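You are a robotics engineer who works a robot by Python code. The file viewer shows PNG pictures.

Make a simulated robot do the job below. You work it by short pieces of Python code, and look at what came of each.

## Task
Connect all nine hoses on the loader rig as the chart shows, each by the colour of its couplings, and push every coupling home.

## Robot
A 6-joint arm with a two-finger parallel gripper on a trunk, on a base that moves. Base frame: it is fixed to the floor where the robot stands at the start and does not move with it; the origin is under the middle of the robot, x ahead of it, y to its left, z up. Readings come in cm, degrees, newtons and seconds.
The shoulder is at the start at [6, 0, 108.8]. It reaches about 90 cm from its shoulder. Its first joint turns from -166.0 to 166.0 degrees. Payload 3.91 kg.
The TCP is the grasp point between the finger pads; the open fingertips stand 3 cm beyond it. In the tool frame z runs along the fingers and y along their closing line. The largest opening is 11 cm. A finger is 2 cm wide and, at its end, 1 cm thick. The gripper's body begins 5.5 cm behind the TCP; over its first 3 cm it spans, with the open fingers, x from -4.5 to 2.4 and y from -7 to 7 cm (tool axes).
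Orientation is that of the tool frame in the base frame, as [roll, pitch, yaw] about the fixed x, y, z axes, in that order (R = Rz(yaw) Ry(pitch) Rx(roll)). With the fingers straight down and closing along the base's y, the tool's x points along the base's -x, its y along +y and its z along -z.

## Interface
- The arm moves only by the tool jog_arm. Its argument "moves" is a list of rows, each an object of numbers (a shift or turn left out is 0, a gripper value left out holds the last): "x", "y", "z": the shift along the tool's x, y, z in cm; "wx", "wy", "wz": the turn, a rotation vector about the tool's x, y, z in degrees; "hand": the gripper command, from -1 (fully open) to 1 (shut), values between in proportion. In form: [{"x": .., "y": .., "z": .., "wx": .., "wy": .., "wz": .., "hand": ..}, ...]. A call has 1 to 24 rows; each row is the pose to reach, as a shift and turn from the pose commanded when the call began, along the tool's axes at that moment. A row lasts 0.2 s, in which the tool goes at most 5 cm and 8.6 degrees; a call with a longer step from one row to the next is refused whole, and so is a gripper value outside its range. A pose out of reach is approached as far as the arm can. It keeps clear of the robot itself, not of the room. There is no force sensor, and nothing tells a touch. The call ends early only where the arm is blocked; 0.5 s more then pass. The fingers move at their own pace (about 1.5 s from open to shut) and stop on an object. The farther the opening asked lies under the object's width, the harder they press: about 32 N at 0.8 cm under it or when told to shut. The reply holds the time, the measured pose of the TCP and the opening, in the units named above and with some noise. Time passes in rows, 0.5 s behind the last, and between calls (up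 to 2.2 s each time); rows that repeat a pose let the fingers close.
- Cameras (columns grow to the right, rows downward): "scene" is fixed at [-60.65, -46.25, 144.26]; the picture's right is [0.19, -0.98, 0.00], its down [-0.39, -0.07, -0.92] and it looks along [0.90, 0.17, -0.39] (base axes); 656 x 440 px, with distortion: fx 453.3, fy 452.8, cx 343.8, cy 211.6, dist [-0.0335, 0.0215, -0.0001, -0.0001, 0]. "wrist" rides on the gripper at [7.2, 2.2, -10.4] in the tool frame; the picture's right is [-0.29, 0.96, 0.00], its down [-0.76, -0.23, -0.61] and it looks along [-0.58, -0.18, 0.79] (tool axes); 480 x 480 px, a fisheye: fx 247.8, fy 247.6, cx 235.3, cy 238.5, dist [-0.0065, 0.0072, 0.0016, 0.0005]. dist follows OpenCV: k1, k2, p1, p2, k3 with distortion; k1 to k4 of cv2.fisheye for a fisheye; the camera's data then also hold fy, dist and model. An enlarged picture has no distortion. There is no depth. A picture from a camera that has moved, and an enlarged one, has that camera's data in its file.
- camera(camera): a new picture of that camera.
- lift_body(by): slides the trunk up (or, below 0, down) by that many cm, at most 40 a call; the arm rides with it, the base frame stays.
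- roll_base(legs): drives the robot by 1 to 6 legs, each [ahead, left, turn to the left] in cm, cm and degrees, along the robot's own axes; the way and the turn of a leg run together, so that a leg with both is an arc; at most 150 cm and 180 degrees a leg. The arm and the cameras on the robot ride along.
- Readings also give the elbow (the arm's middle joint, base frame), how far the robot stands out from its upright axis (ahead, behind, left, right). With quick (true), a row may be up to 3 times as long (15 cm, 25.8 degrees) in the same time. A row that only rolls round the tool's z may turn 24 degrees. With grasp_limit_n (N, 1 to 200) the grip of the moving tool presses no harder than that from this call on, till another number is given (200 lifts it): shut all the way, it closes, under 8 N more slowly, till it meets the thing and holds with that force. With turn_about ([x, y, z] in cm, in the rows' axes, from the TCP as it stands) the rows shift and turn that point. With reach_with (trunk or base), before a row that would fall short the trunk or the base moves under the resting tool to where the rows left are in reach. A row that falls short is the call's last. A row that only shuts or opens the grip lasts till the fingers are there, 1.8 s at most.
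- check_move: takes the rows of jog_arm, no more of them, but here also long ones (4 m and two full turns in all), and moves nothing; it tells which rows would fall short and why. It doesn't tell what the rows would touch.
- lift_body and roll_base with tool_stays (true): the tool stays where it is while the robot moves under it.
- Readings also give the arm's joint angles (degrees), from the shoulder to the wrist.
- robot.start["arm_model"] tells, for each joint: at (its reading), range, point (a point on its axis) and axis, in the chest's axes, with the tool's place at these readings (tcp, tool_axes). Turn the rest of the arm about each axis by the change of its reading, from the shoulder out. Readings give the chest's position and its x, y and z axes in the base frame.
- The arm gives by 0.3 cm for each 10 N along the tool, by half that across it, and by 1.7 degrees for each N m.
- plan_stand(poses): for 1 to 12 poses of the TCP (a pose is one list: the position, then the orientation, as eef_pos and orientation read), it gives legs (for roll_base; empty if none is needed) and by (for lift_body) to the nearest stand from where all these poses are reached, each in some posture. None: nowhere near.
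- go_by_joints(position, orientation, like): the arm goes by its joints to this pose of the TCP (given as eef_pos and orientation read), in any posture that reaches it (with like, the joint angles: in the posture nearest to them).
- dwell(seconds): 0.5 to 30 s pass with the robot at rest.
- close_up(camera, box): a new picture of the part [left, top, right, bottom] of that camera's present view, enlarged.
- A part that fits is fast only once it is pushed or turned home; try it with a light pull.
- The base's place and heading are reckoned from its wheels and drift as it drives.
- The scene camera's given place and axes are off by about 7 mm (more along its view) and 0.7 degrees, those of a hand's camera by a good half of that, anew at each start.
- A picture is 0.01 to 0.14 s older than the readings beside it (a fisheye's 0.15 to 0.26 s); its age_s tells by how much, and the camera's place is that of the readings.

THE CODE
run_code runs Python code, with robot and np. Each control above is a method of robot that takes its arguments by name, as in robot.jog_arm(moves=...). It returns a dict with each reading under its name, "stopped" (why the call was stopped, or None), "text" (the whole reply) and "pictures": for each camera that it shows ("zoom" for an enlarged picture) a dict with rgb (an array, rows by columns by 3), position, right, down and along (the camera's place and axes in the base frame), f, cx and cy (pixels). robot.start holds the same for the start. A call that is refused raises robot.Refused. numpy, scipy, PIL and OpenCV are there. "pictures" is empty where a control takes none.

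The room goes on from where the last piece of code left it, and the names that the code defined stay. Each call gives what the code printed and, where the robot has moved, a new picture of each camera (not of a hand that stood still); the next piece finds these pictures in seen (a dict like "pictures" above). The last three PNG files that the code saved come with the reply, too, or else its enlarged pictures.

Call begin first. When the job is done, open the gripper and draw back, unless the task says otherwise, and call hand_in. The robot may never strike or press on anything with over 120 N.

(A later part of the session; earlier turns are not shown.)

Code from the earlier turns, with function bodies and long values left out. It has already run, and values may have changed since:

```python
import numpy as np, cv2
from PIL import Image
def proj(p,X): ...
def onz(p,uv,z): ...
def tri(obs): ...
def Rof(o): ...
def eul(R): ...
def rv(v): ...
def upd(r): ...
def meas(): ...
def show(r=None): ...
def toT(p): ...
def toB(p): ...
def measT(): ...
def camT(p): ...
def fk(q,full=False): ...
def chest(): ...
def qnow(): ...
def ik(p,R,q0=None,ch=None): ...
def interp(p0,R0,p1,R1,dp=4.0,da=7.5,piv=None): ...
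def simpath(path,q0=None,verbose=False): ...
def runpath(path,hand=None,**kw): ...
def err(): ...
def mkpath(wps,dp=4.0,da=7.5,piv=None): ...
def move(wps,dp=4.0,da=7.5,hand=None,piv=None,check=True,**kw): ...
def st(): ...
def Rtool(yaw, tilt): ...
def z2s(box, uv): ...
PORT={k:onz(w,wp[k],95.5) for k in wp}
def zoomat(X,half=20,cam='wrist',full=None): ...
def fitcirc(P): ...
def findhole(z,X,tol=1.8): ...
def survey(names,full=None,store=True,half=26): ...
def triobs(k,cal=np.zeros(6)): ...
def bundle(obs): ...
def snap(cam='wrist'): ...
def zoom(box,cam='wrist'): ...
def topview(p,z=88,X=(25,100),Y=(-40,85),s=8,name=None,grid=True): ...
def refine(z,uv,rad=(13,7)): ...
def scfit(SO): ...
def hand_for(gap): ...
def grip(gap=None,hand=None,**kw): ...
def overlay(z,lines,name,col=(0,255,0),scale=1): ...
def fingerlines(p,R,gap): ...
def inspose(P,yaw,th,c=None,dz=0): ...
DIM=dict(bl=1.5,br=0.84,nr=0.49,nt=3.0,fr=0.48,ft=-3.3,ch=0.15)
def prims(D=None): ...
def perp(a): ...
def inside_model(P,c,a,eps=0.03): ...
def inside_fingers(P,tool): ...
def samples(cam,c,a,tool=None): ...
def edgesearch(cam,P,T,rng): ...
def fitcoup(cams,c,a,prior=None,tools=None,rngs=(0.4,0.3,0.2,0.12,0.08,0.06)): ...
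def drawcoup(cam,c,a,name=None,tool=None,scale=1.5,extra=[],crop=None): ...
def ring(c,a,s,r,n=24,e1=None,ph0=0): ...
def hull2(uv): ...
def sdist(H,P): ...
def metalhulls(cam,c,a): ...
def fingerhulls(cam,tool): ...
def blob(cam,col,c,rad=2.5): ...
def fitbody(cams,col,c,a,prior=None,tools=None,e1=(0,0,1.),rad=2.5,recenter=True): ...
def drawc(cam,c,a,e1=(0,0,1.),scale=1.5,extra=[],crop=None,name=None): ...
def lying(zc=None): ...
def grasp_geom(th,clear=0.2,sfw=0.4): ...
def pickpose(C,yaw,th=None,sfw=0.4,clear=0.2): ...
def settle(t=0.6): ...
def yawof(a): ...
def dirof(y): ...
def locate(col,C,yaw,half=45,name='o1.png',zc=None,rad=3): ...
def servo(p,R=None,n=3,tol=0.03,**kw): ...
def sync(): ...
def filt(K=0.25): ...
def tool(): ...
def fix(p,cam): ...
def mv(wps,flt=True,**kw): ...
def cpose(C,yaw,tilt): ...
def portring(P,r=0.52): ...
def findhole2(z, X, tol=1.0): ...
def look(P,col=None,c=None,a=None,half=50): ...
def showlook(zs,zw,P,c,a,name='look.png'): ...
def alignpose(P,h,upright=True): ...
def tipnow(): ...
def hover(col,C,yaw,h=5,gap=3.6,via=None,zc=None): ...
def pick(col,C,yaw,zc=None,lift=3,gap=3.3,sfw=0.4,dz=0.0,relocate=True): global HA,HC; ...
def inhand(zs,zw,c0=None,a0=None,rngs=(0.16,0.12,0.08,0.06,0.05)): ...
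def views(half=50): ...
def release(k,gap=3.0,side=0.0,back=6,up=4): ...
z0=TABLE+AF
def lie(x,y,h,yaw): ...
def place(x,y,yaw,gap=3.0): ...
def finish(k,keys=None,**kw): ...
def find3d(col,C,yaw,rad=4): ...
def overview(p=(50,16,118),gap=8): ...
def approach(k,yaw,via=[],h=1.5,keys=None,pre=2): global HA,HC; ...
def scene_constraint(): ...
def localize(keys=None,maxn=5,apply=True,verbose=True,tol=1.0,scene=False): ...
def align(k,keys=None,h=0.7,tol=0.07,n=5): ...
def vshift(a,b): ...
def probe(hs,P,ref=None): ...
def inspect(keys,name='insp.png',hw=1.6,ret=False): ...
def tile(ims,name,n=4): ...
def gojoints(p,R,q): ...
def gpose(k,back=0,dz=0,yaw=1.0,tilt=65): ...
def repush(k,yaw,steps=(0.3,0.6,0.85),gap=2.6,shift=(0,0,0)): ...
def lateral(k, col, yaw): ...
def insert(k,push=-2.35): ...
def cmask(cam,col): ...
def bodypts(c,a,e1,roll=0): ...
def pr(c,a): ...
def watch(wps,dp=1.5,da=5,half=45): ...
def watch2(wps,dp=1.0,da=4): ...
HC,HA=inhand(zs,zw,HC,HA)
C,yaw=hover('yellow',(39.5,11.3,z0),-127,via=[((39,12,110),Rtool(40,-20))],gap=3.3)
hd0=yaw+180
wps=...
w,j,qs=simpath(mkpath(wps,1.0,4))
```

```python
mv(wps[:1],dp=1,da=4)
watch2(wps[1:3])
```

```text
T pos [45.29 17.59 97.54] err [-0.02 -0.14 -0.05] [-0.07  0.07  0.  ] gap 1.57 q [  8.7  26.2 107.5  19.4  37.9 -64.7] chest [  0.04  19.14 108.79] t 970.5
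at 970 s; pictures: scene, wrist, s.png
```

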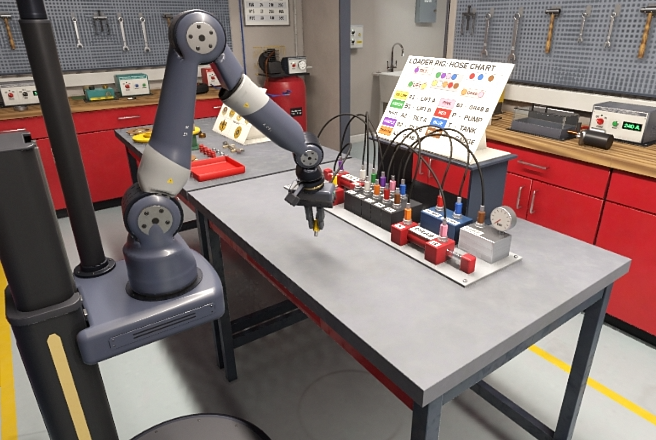

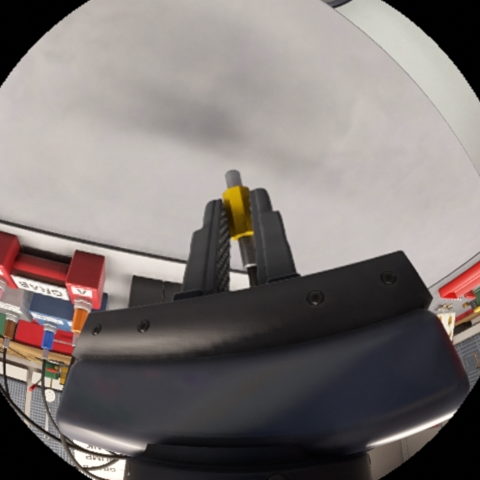

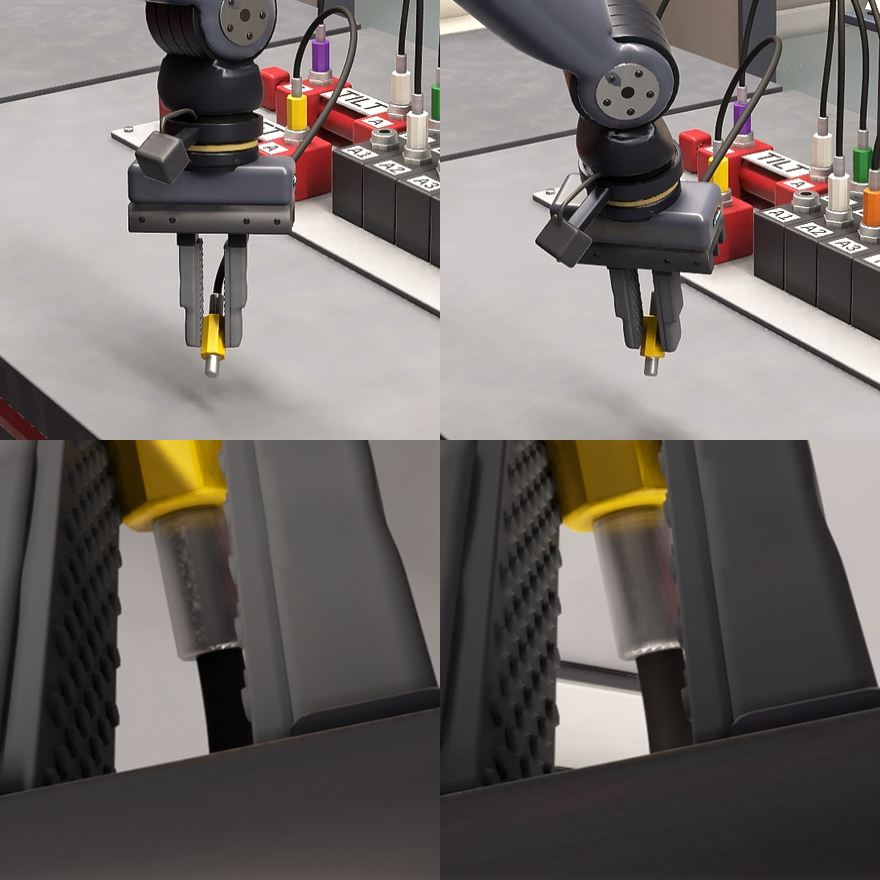

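```python
watch2([wps[3],wps[4],cpose((64,32,102.5),4,40)],dp=1.0,da=3)
Image.fromarray(zoom([280,90,420,230],'scene')['rgb']).save('a.png')
```

```text
T pos [ 61.94  31.67 104.5 ] err [-0.06 -0.08  0.06] [0. 0. 0.] gap 1.57 q [-14.9  33.6  89.  -23.2  19.2  30.7] chest [  0.07  19.18 108.79] t 978.1
at 978 s; pictures: scene, wrist, s.png, a.png
```

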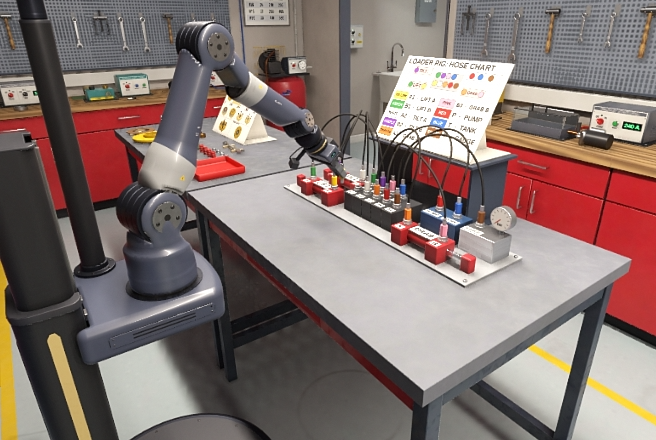

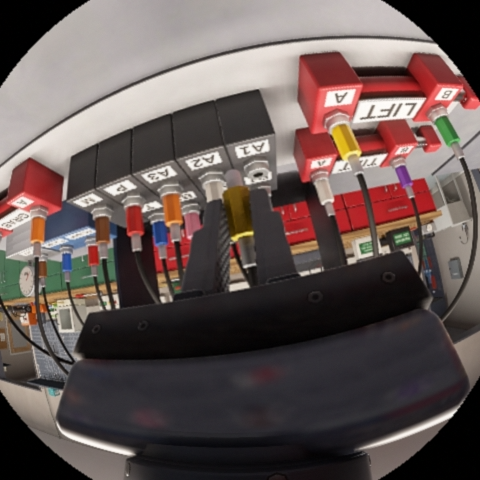

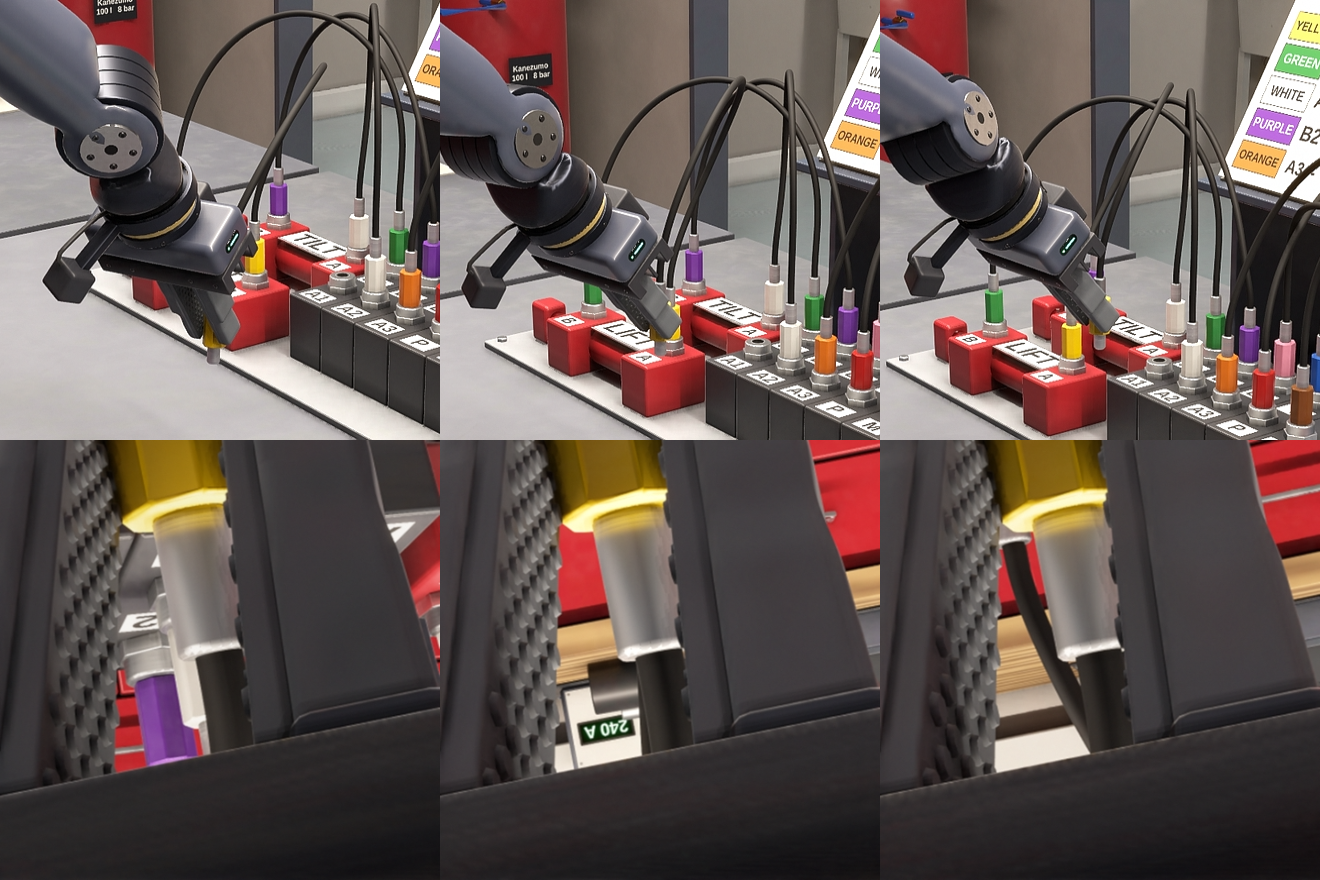

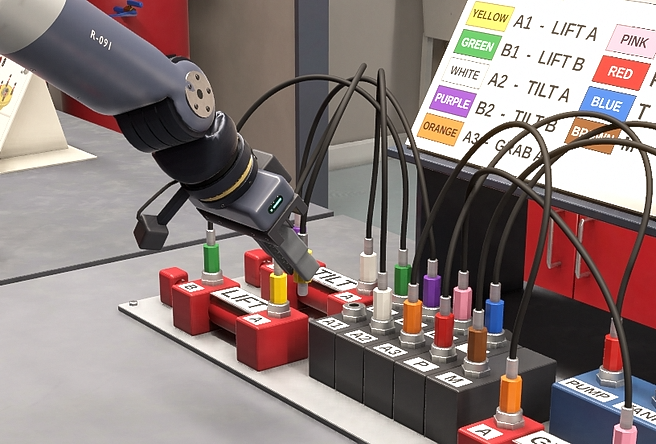

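```python
P=PORT['A1'];hd=6
wps=[cpose((68,33.3,101.8),hd,40),cpose(P+[0,0,DIM['nt']+1.5],hd,40)]
w,j,qs=simpath(mkpath(wps+[cpose(P+[0,0,0.5],hd,40)],1.0,4)); print(w,j,qs.min(0),qs.max(0),qs[-1])
mv(wps,dp=0.8,da=3); settle(); localize(maxn=4,scene=True); st()
zs,zw=views(); HC,HA=inhand(zs,zw,HC,HA); showlook(zs,zw,P,HC,HA)
Image.fromarray(zoom([280,90,420,230],'scene')['rgb']).save('a.png')
```

```text
9.295363140980387e-11 2.3058133026938137 [-14.68  34.7   72.46 -21.34  18.65  19.61] [-14.12  48.55  87.44 -14.09  23.44  28.39] [-14.12  48.55  73.88 -17.63  18.65  23.39]
  scene [-0.21 -0.08] 22 25
localize [-0.3  -0.06 -0.03] sd [0.04 0.03 0.04] [('A1', 0.01, 0.55)]
T pos [ 69.28  33.54 102.6 ] err [ 0.1  -0.06 -0.08] [0. 0. 0.] gap 1.57 q [-14.2  44.9  72.9 -14.6  23.2  20.3] chest [  0.09  19.18 108.79] t 981.2
inhand [0.01 0.01 0.  ] pitch 49.8 side 0.1 [(32, 52), (28, 34)]
tip-port [-0.38 -0.1   1.42] axis [-0.01 -0.   -1.  ]
at 981 s; pictures: scene, wrist, look.png, a.png
```

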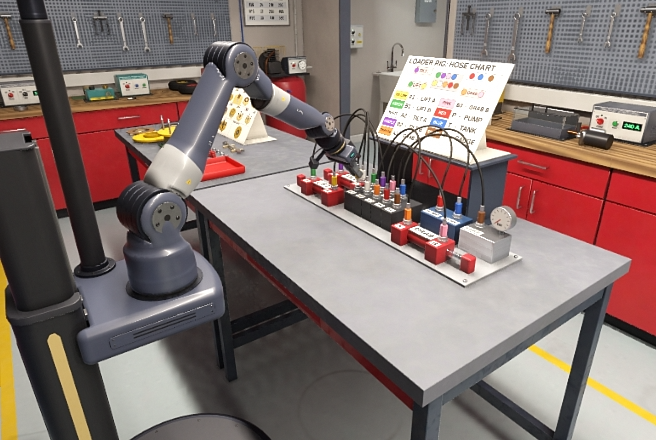

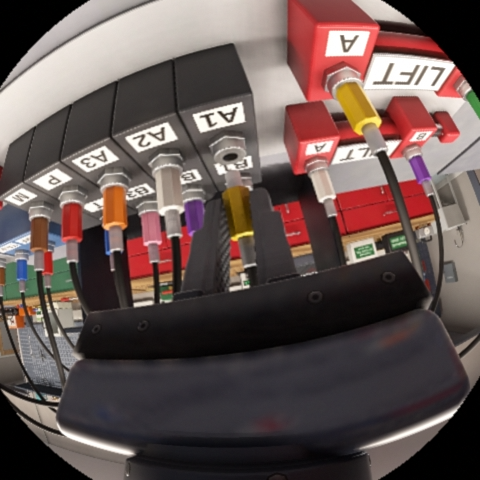

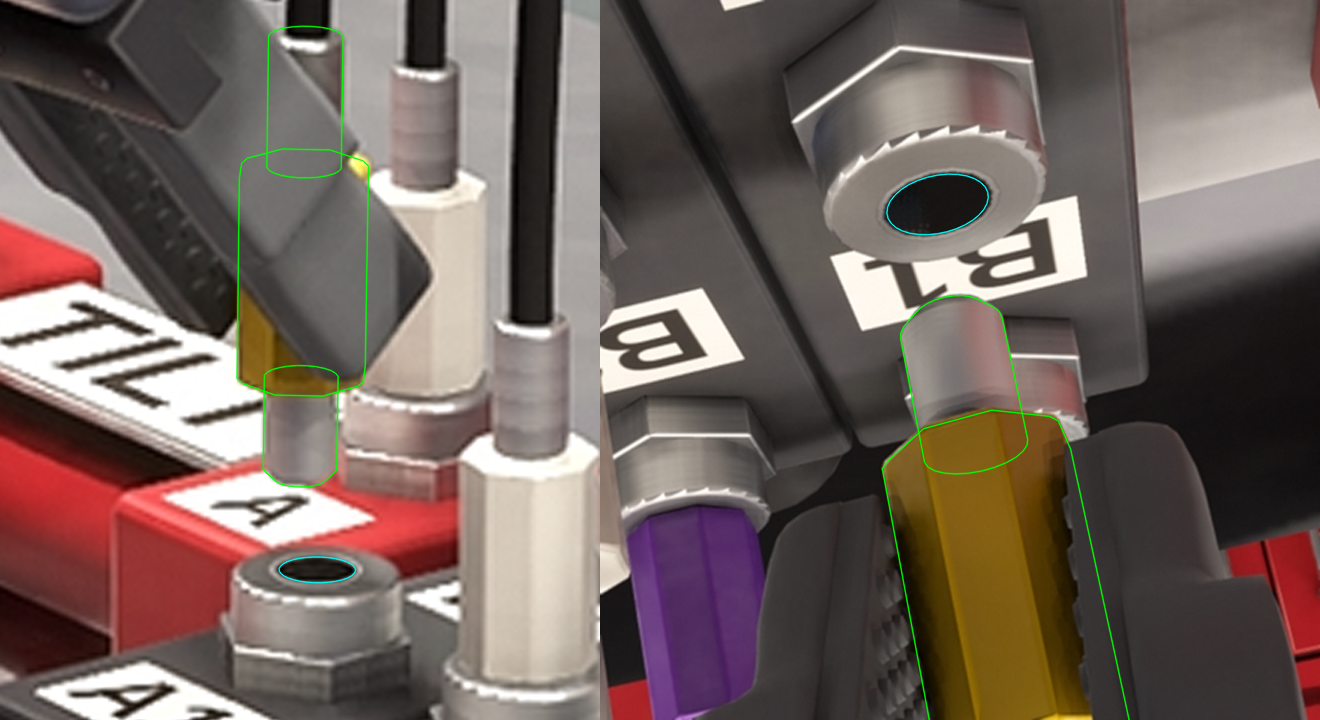

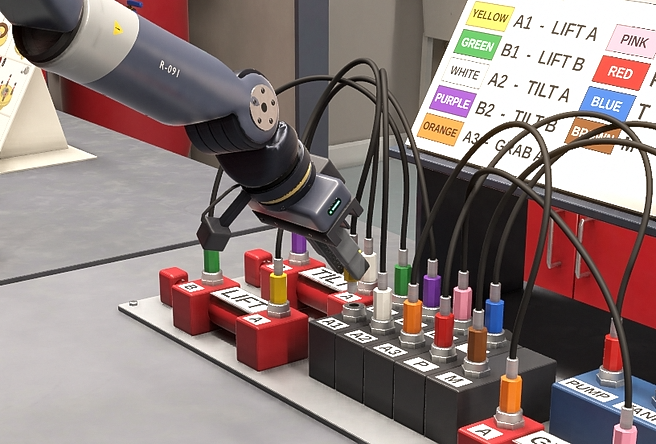

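```python
finish('A1',gap=2.6,back=8,up=3,side=-0.5)
```

```text
scene [0.08 0.05] 25 25
localize [ 0.07 -0.04  0.03] sd [0.04 0.03 0.04] [('A1', 0.0, 0.55)]
align [ 0.05 -0.04  0.73]
tip-port [ 0.05 -0.04  0.73] axis [-0.  0. -1.]
 h -0.55 lag [0.14 0.14 0.06] rot [-0.27  0.31 -0.19] depth -0.49 gap 1.57
 h -2.35 lag [0.06 0.06 0.9 ] rot [-0.19 -0.48 -0.09] depth -1.45 gap 1.57
 h -1.25 lag [ 0.19  0.07 -0.14] rot [-0.44  0.4  -0.22] depth -1.39 gap 1.57
 h -2.4 lag [0.06 0.03 0.94] rot [-0.13 -0.28 -0.13] depth -1.46 gap 1.57
 h -1.6 lag [0.15 0.08 0.2 ] rot [-0.26  0.21 -0.09] depth -1.4 gap 1.57
latched True
T pos [ 58.58  32.35 104.1 ] err [ 0.19  0.21 -0.05] [0. 0. 0.] gap 2.57 q [-16.1  30.1  95.6 -25.3  15.9  32.5] chest [ -0.02  19.14 108.8 ] t 994.5
at 995 s; pictures: scene, wrist, look.png, ins.png
```

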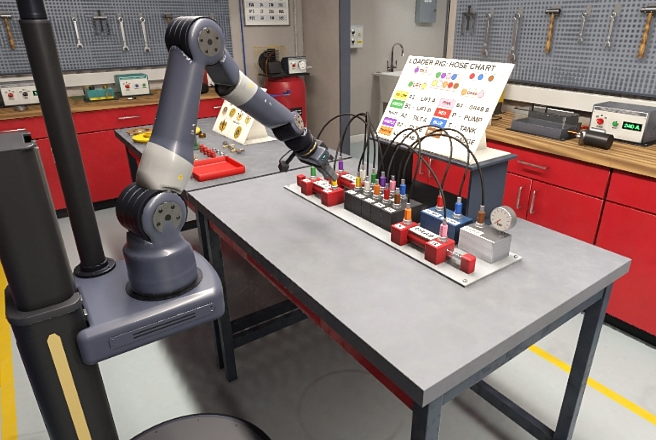

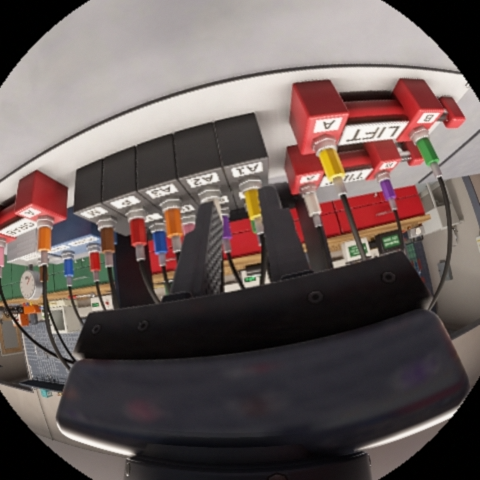

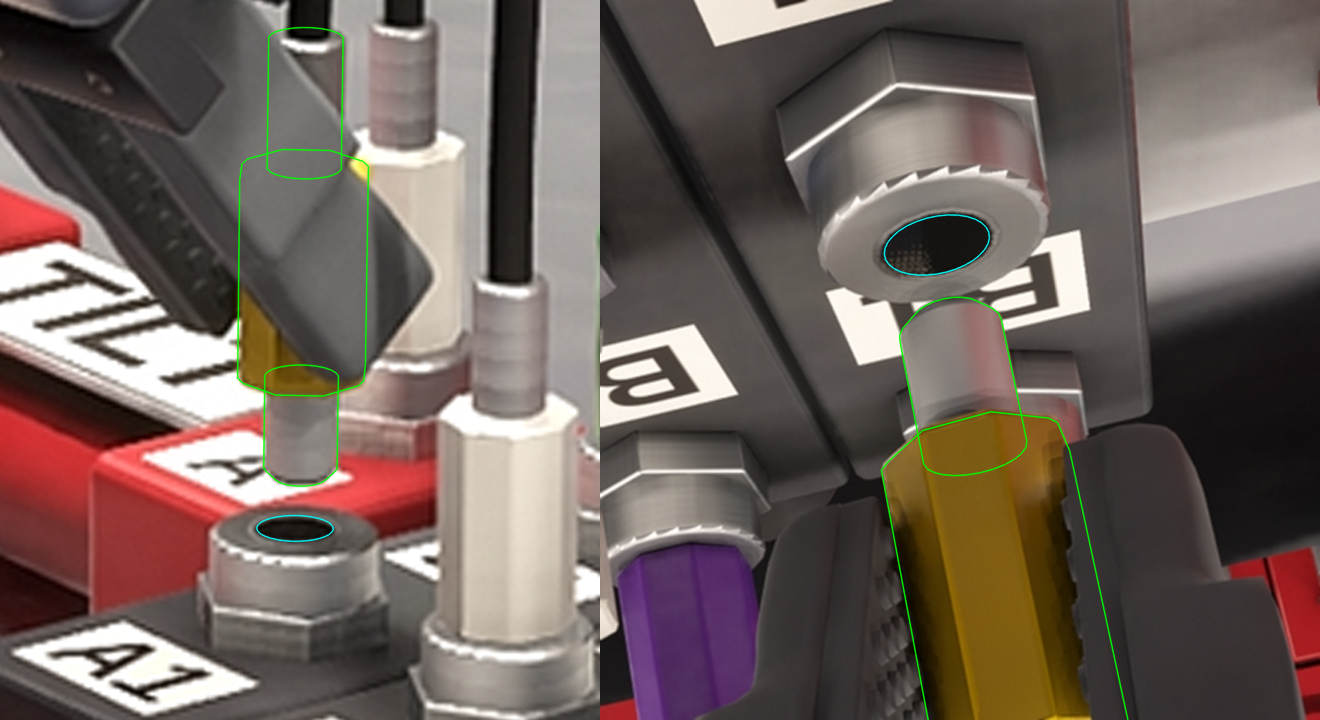

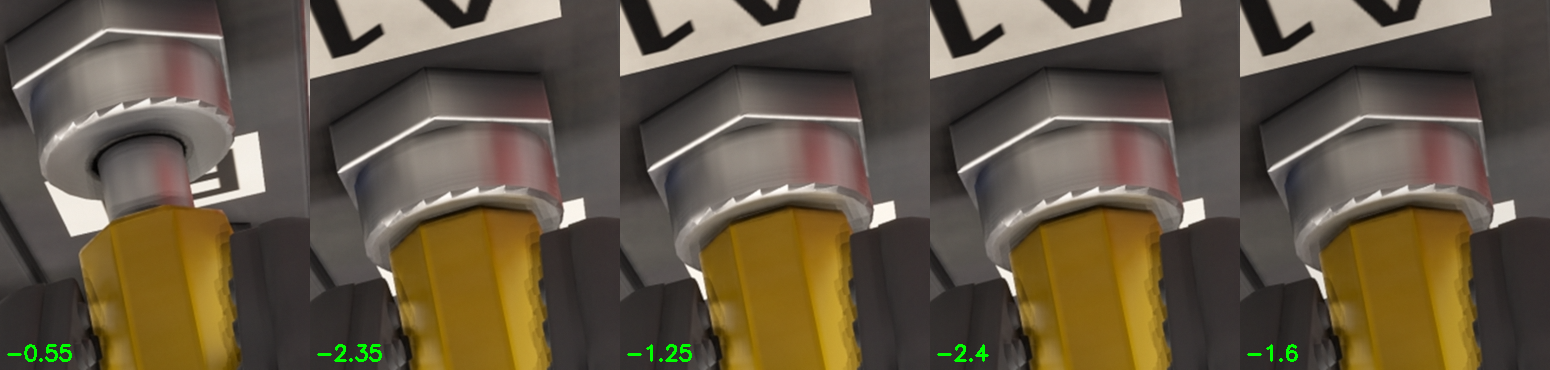

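```python
wps=[((56,37,104),Rtool(-8,42)),((56.5,42,100),Rtool(-14,50)),((56.5,42,96.7),Rtool(-14,54))]
w,j,qs=simpath(mkpath(wps,1.5,4)); print(w,j,qs.min(0),qs.max(0),qs[-1])
mv(wps[:1],dp=1.5,da=4); grip(hand=-1); mv(wps[1:],dp=1.5,da=4); settle(); st()
print(snap()['position'])
ims=inspect(['A1','A2','A3','B1','LIFTA','LIFTB','TILTA','TILTB'],ret=True); tile(ims,'insp.png')
```

```text
1.630796057082603e-10 17.040038450570812 [-37.48  29.69  91.8  -89.69  17.99  49.54] [-19.    46.03  96.44 -38.01  39.63 126.55] [-37.48  46.03  93.4  -89.69  39.63 126.55]
T pos [56.52 42.03 96.62] err [ 0.01  0.02 -0.06] [-0.06  0.01 -0.18] gap 11.0 q [-37.3  46.   93.1 -88.9  39.3 125.5] chest [ -0.06  19.19 108.75] t 1000.3
[44.75 47.1  96.6 ]
at 1000 s; pictures: scene, wrist, insp.png
```

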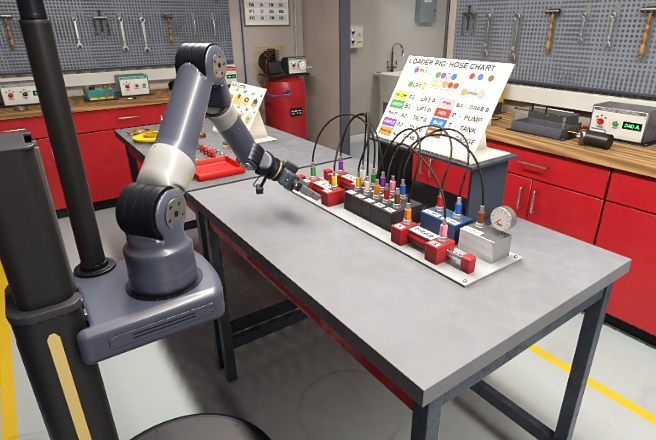

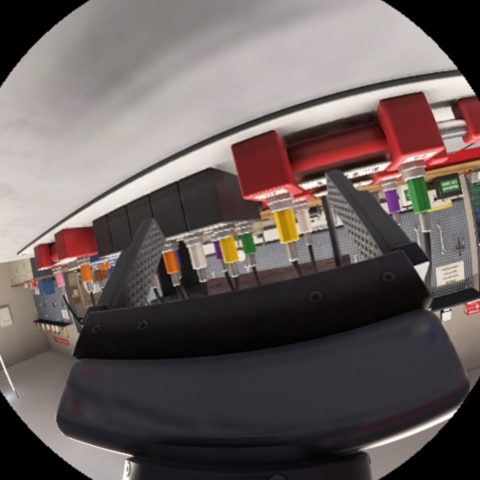

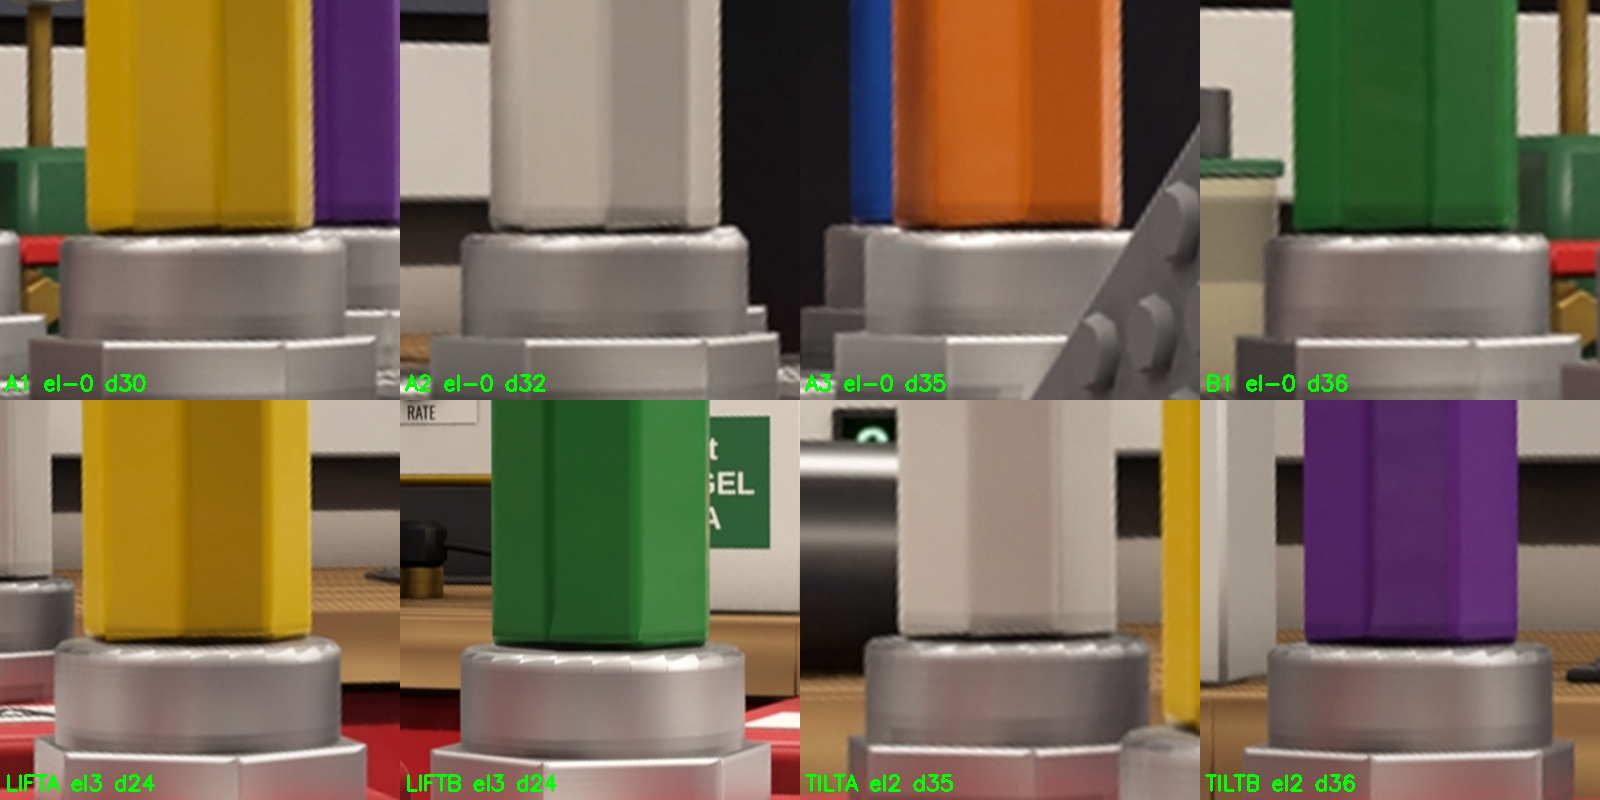

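```python
wps=[((56.5,33,96.7),Rtool(-22,54)),((56.5,26,96.7),Rtool(-24,54))]
w,j,qs=simpath(mkpath(wps,1.5,4)); print(w,j,qs.min(0),qs.max(0),qs[-1])
mv(wps[:1],dp=1.5,da=4); settle(); st()
ims=inspect(['B2','B3','T','P','M','A3','PUMP','TANK'],ret=True); tile(ims,'insp.png')
mv(wps[1:],dp=1.5,da=4); settle(); st()
ims=inspect(['B2','B3','T','P','M','GRABA','PUMP','TANK'],ret=True); tile(ims,'insp2.png')
```

```text
3.8031193680430834e-14 2.06820537352624 [ -36.27   40.84   94.4  -104.12   36.15  126.75] [-20.47  45.42 104.99 -89.93  39.55 137.75] [ -20.47   40.84  104.99 -104.12   36.15  137.75]
T pos [56.57 33.09 96.7 ] err [0.02 0.11 0.01] [-0.05  0.02 -0.08] gap 11.0 q [-29.3  43.1  99.7 -93.8  39.6 131.8] chest [ -0.06  19.17 108.75] t 1002.8
T pos [56.55 26.06 96.55] err [ 0.03  0.05 -0.16] [0. 0. 0.] gap 11.0 q [ -20.6   41.1  104.9 -104.2   36.1  138. ] chest [ -0.06  19.15 108.75] t 1005.3
at 1005 s; pictures: scene, wrist, insp.png, insp2.png
```

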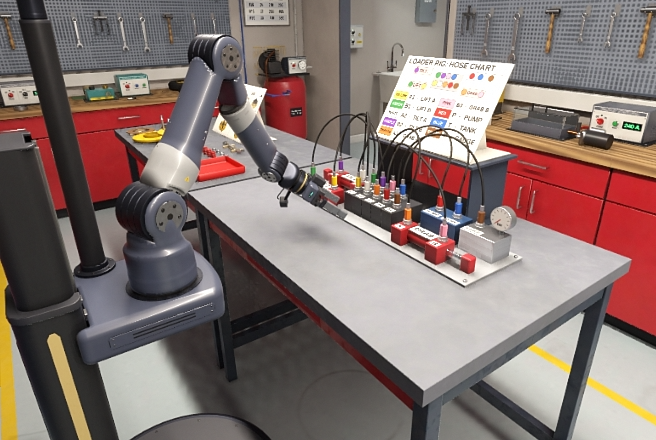

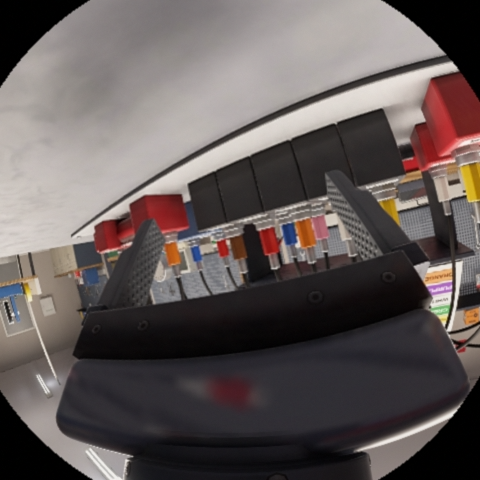

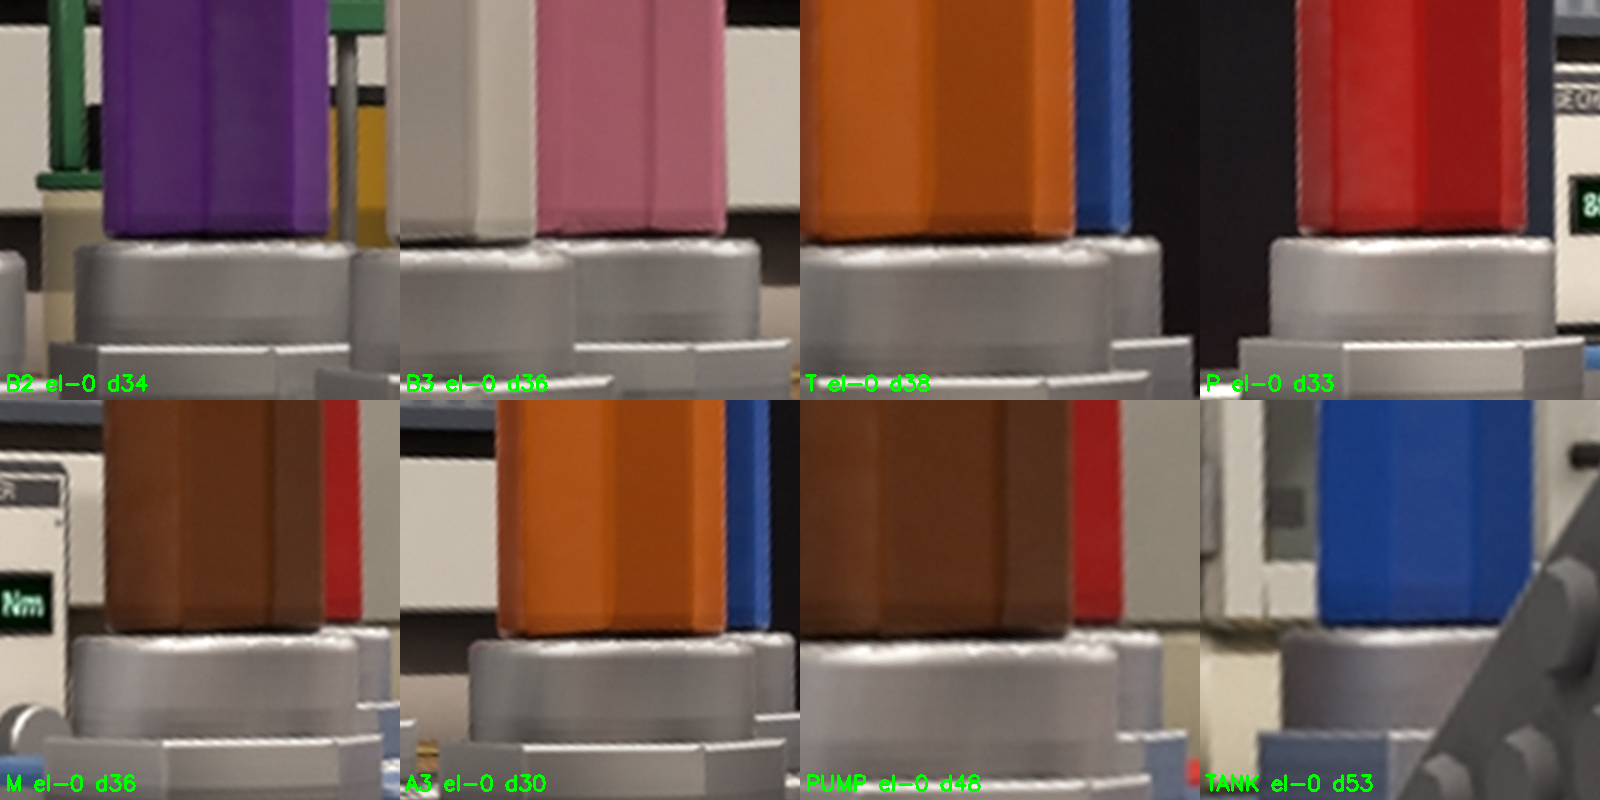

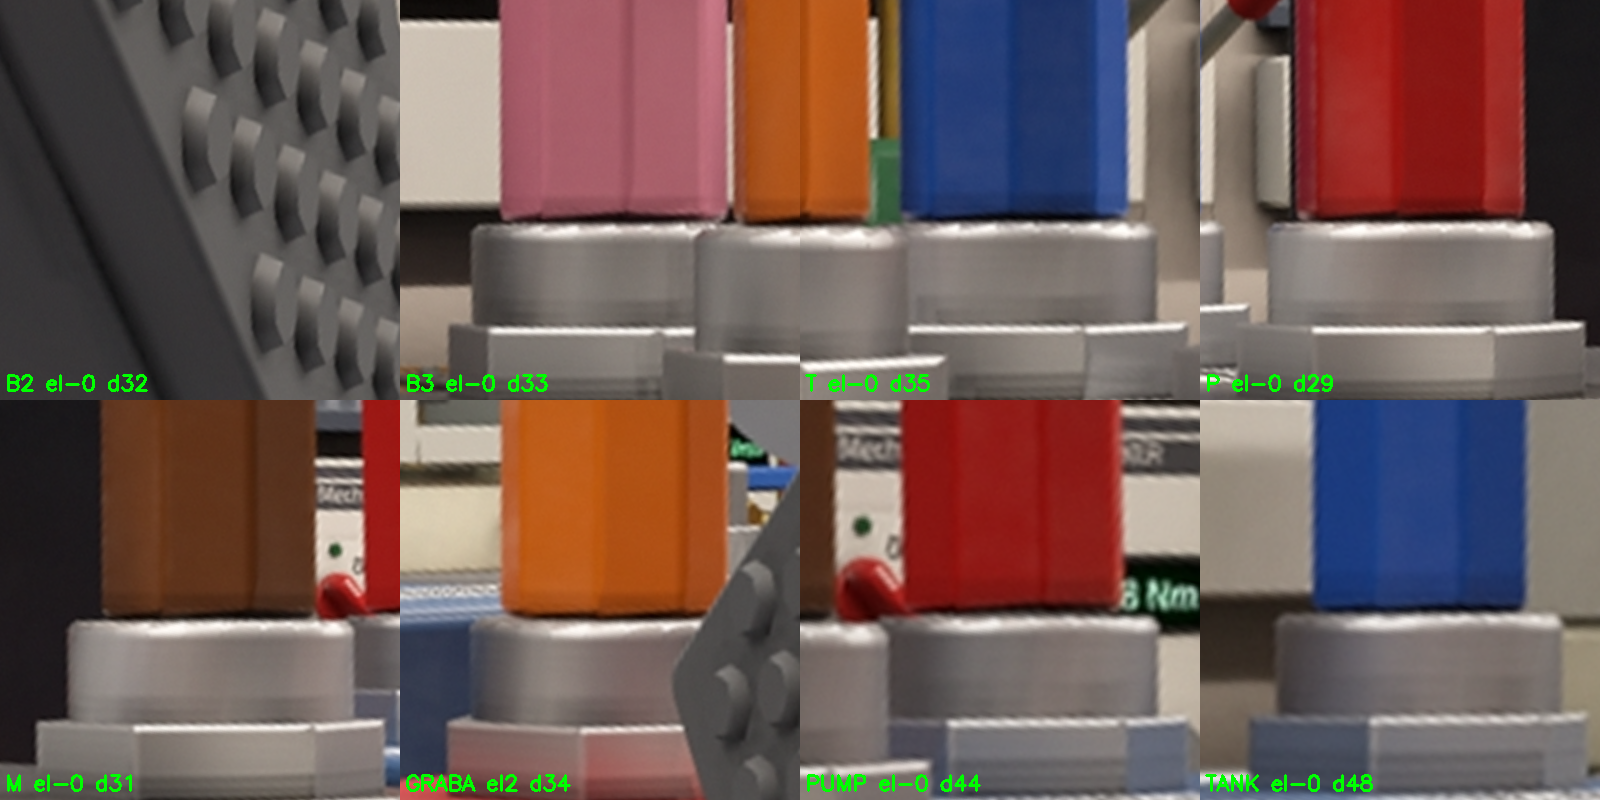

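```python
wps=[((56,14,96.7),Rtool(-40,54))]
w,j,qs=simpath(mkpath(wps,1.5,4)); print(w,j,qs.min(0),qs.max(0),qs[-1])
mv(wps,dp=1.5,da=4); settle(); st()
ims=inspect(['GRABA','GRABB','GAUGE','TANK'],ret=True); tile(ims,'insp.png')
```

```text
7.596745559347781e-11 1.4646679539034135 [ -19.19   40.47  105.23 -103.68   36.36  137.36] [  -7.91   40.7   105.8  -100.96   38.07  138.05] [  -7.91   40.7   105.32 -100.96   38.07  137.36]
T pos [56.06 14.13 96.66] err [ 0.04  0.11 -0.03] [-0.05  0.04 -0.08] gap 11.0 q [  -8.1   40.9  105.  -100.5   38.2  137. ] chest [ -0.05  19.13 108.75] t 1008.2
at 1008 s; pictures: scene, wrist, insp.png
```

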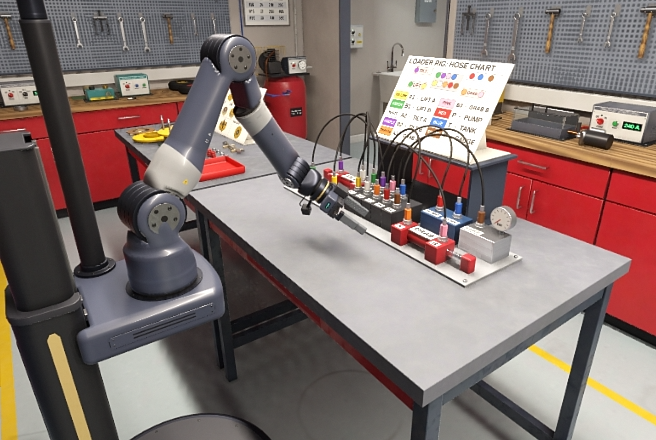

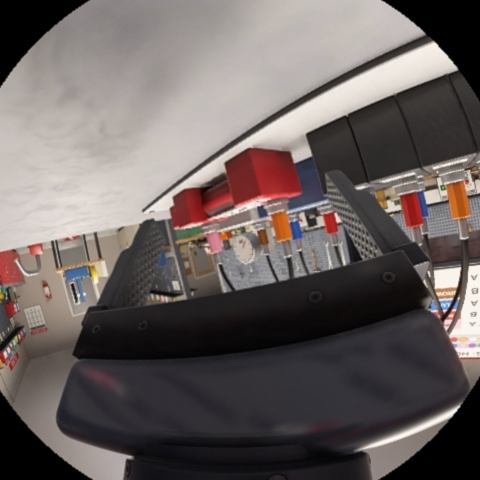

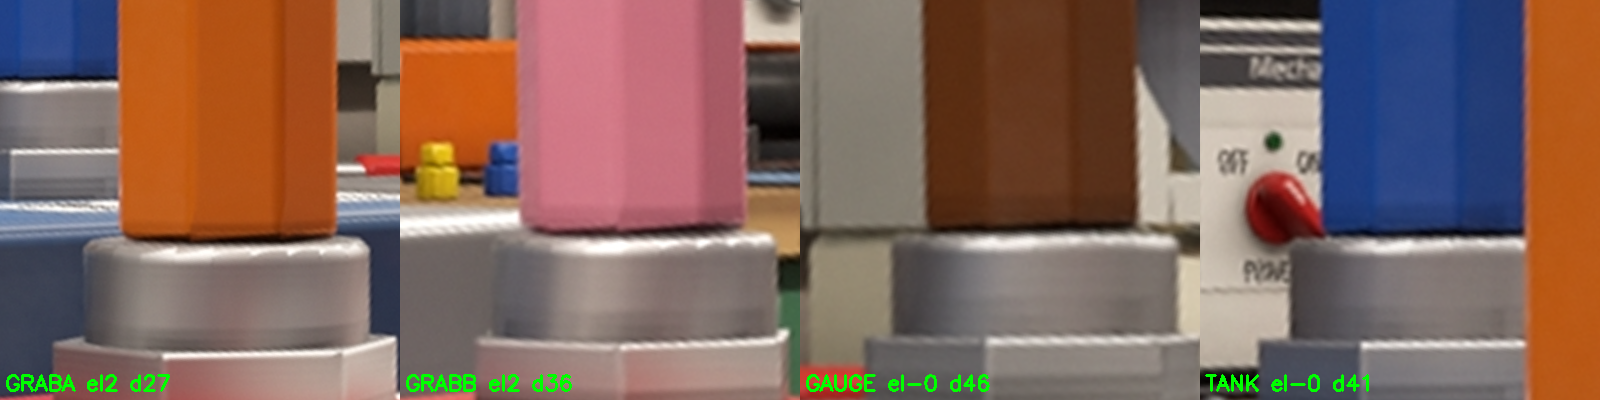

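```python
wps=[((52,16,105),Rtool(-30,38)),((44,19,114),Rtool(-10,12)),((36,22,120),Rtool(0,0))]
w,j,qs=simpath(mkpath(wps,2,5)); print(w,j,qs.min(0),qs.max(0),qs[-1])
mv(wps,dp=2,da=5,hand=-1); settle(8); st()
a=zoom([285,105,425,225],'scene')['rgb']; b=zoom([375,150,525,280],'scene')['rgb']; c=zoom([365,45,525,175],'scene')['rgb']
Image.fromarray(np.hstack([cv2.resize(x,None,fx=1.4,fy=1.4,interpolation=cv2.INTER_CUBIC)[:610] for x in (a,b)])).save('a.png')
Image.fromarray(cv2.resize(c,None,fx=1.5,fy=1.5,interpolation=cv2.INTER_CUBIC)).save('b.png')
s0=robot.start['pictures']['scene']['rgb']; s1=snap('scene')['rgb']
Image.fromarray(np.hstack([s0,s1])).save('c.png')
```

```text
3.5231403946075146e-11 15.45796346212984 [ -7.45  -0.42  93.17 -94.53  27.78   5.52] [ -0.56  36.32 107.09  -0.02  87.2  128.47] [-5.   -0.42 93.17 -0.02 87.2   5.52]
T pos [ 35.96  22.11 119.96] err [-0.03  0.09 -0.03] [0. 0. 0.] gap 11.0 q [-5.2 -0.6 93.5  0.  86.8  6. ] chest [ -0.09  18.97 108.85] t 1021.0
at 1021 s; pictures: scene, wrist, a.png, b.png, c.png
```

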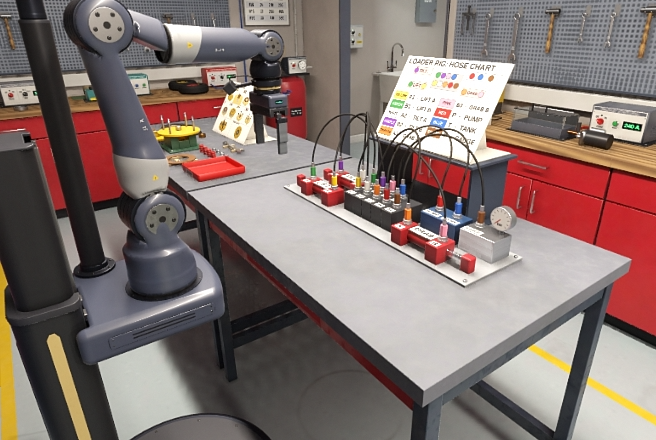

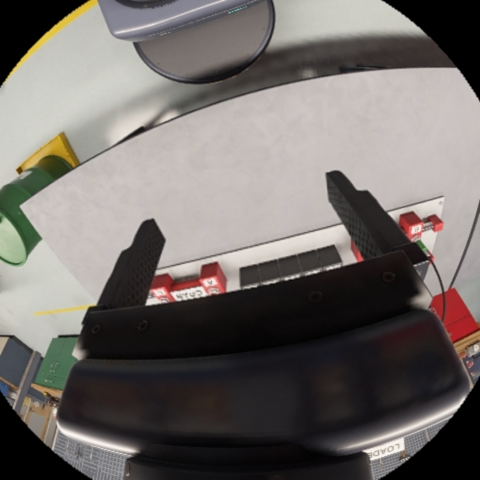

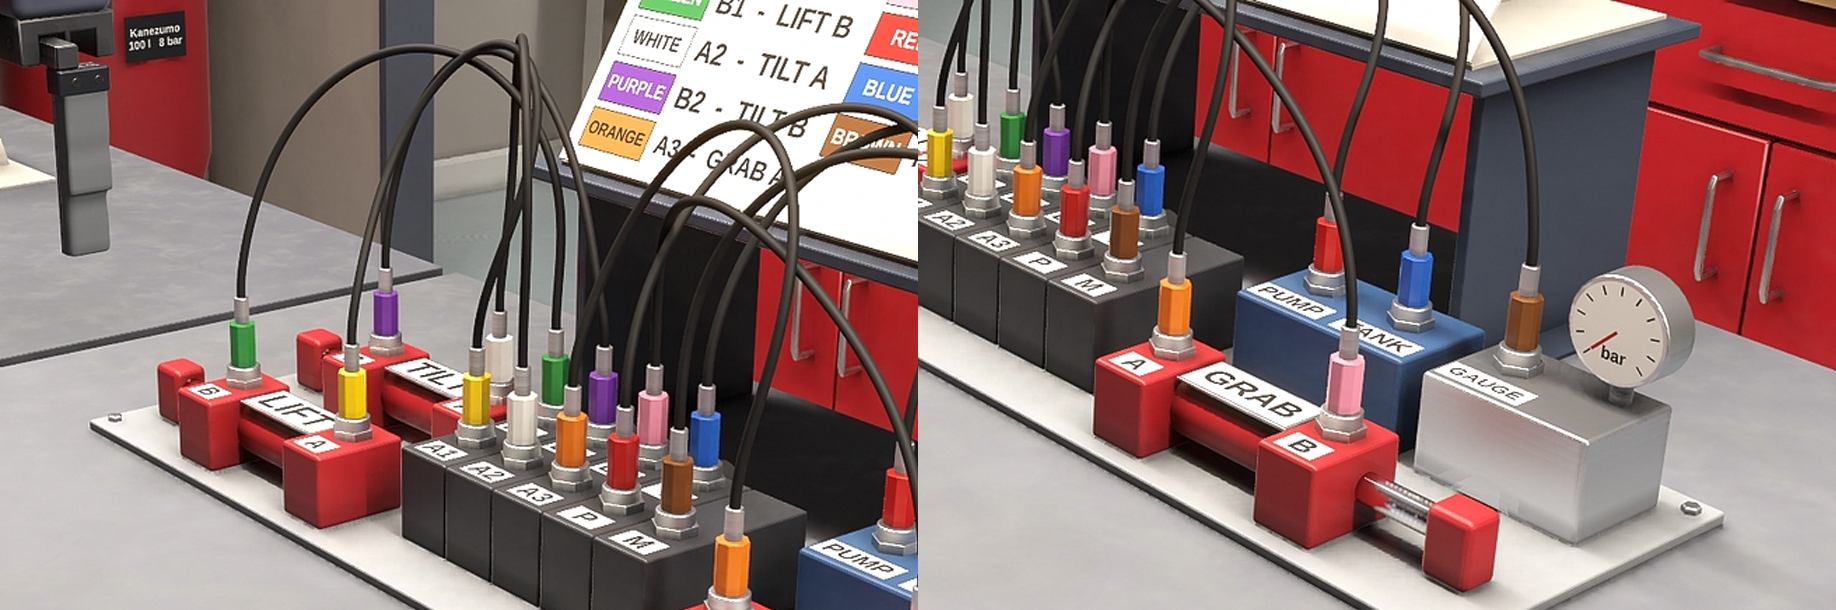

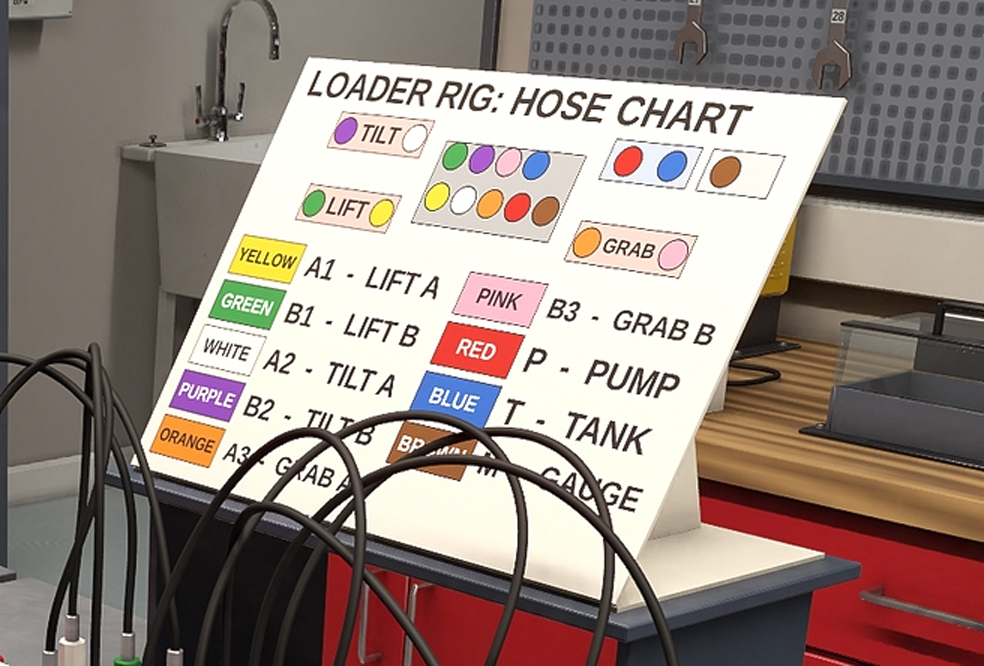

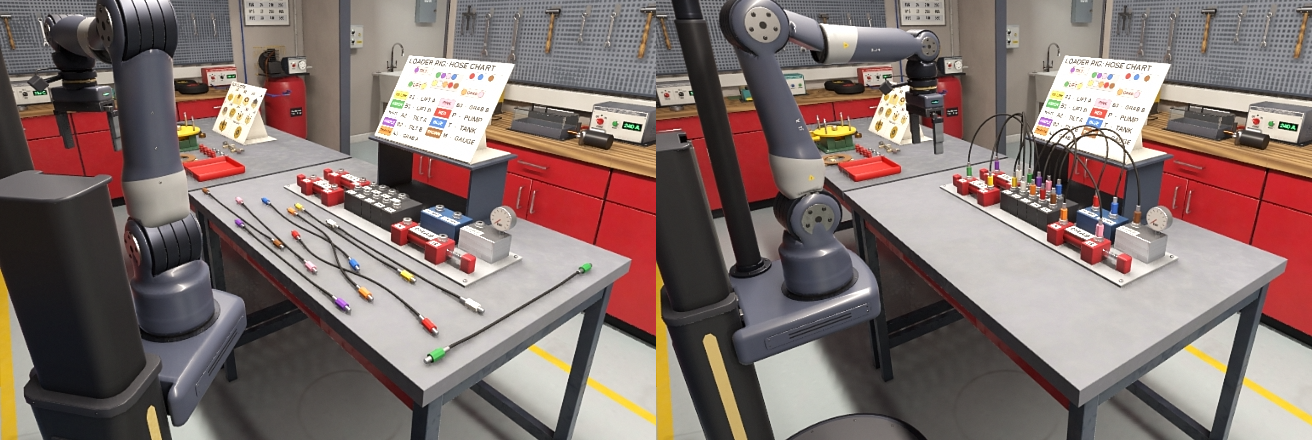

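Request:
hand_in()

```text
Handed in.
```

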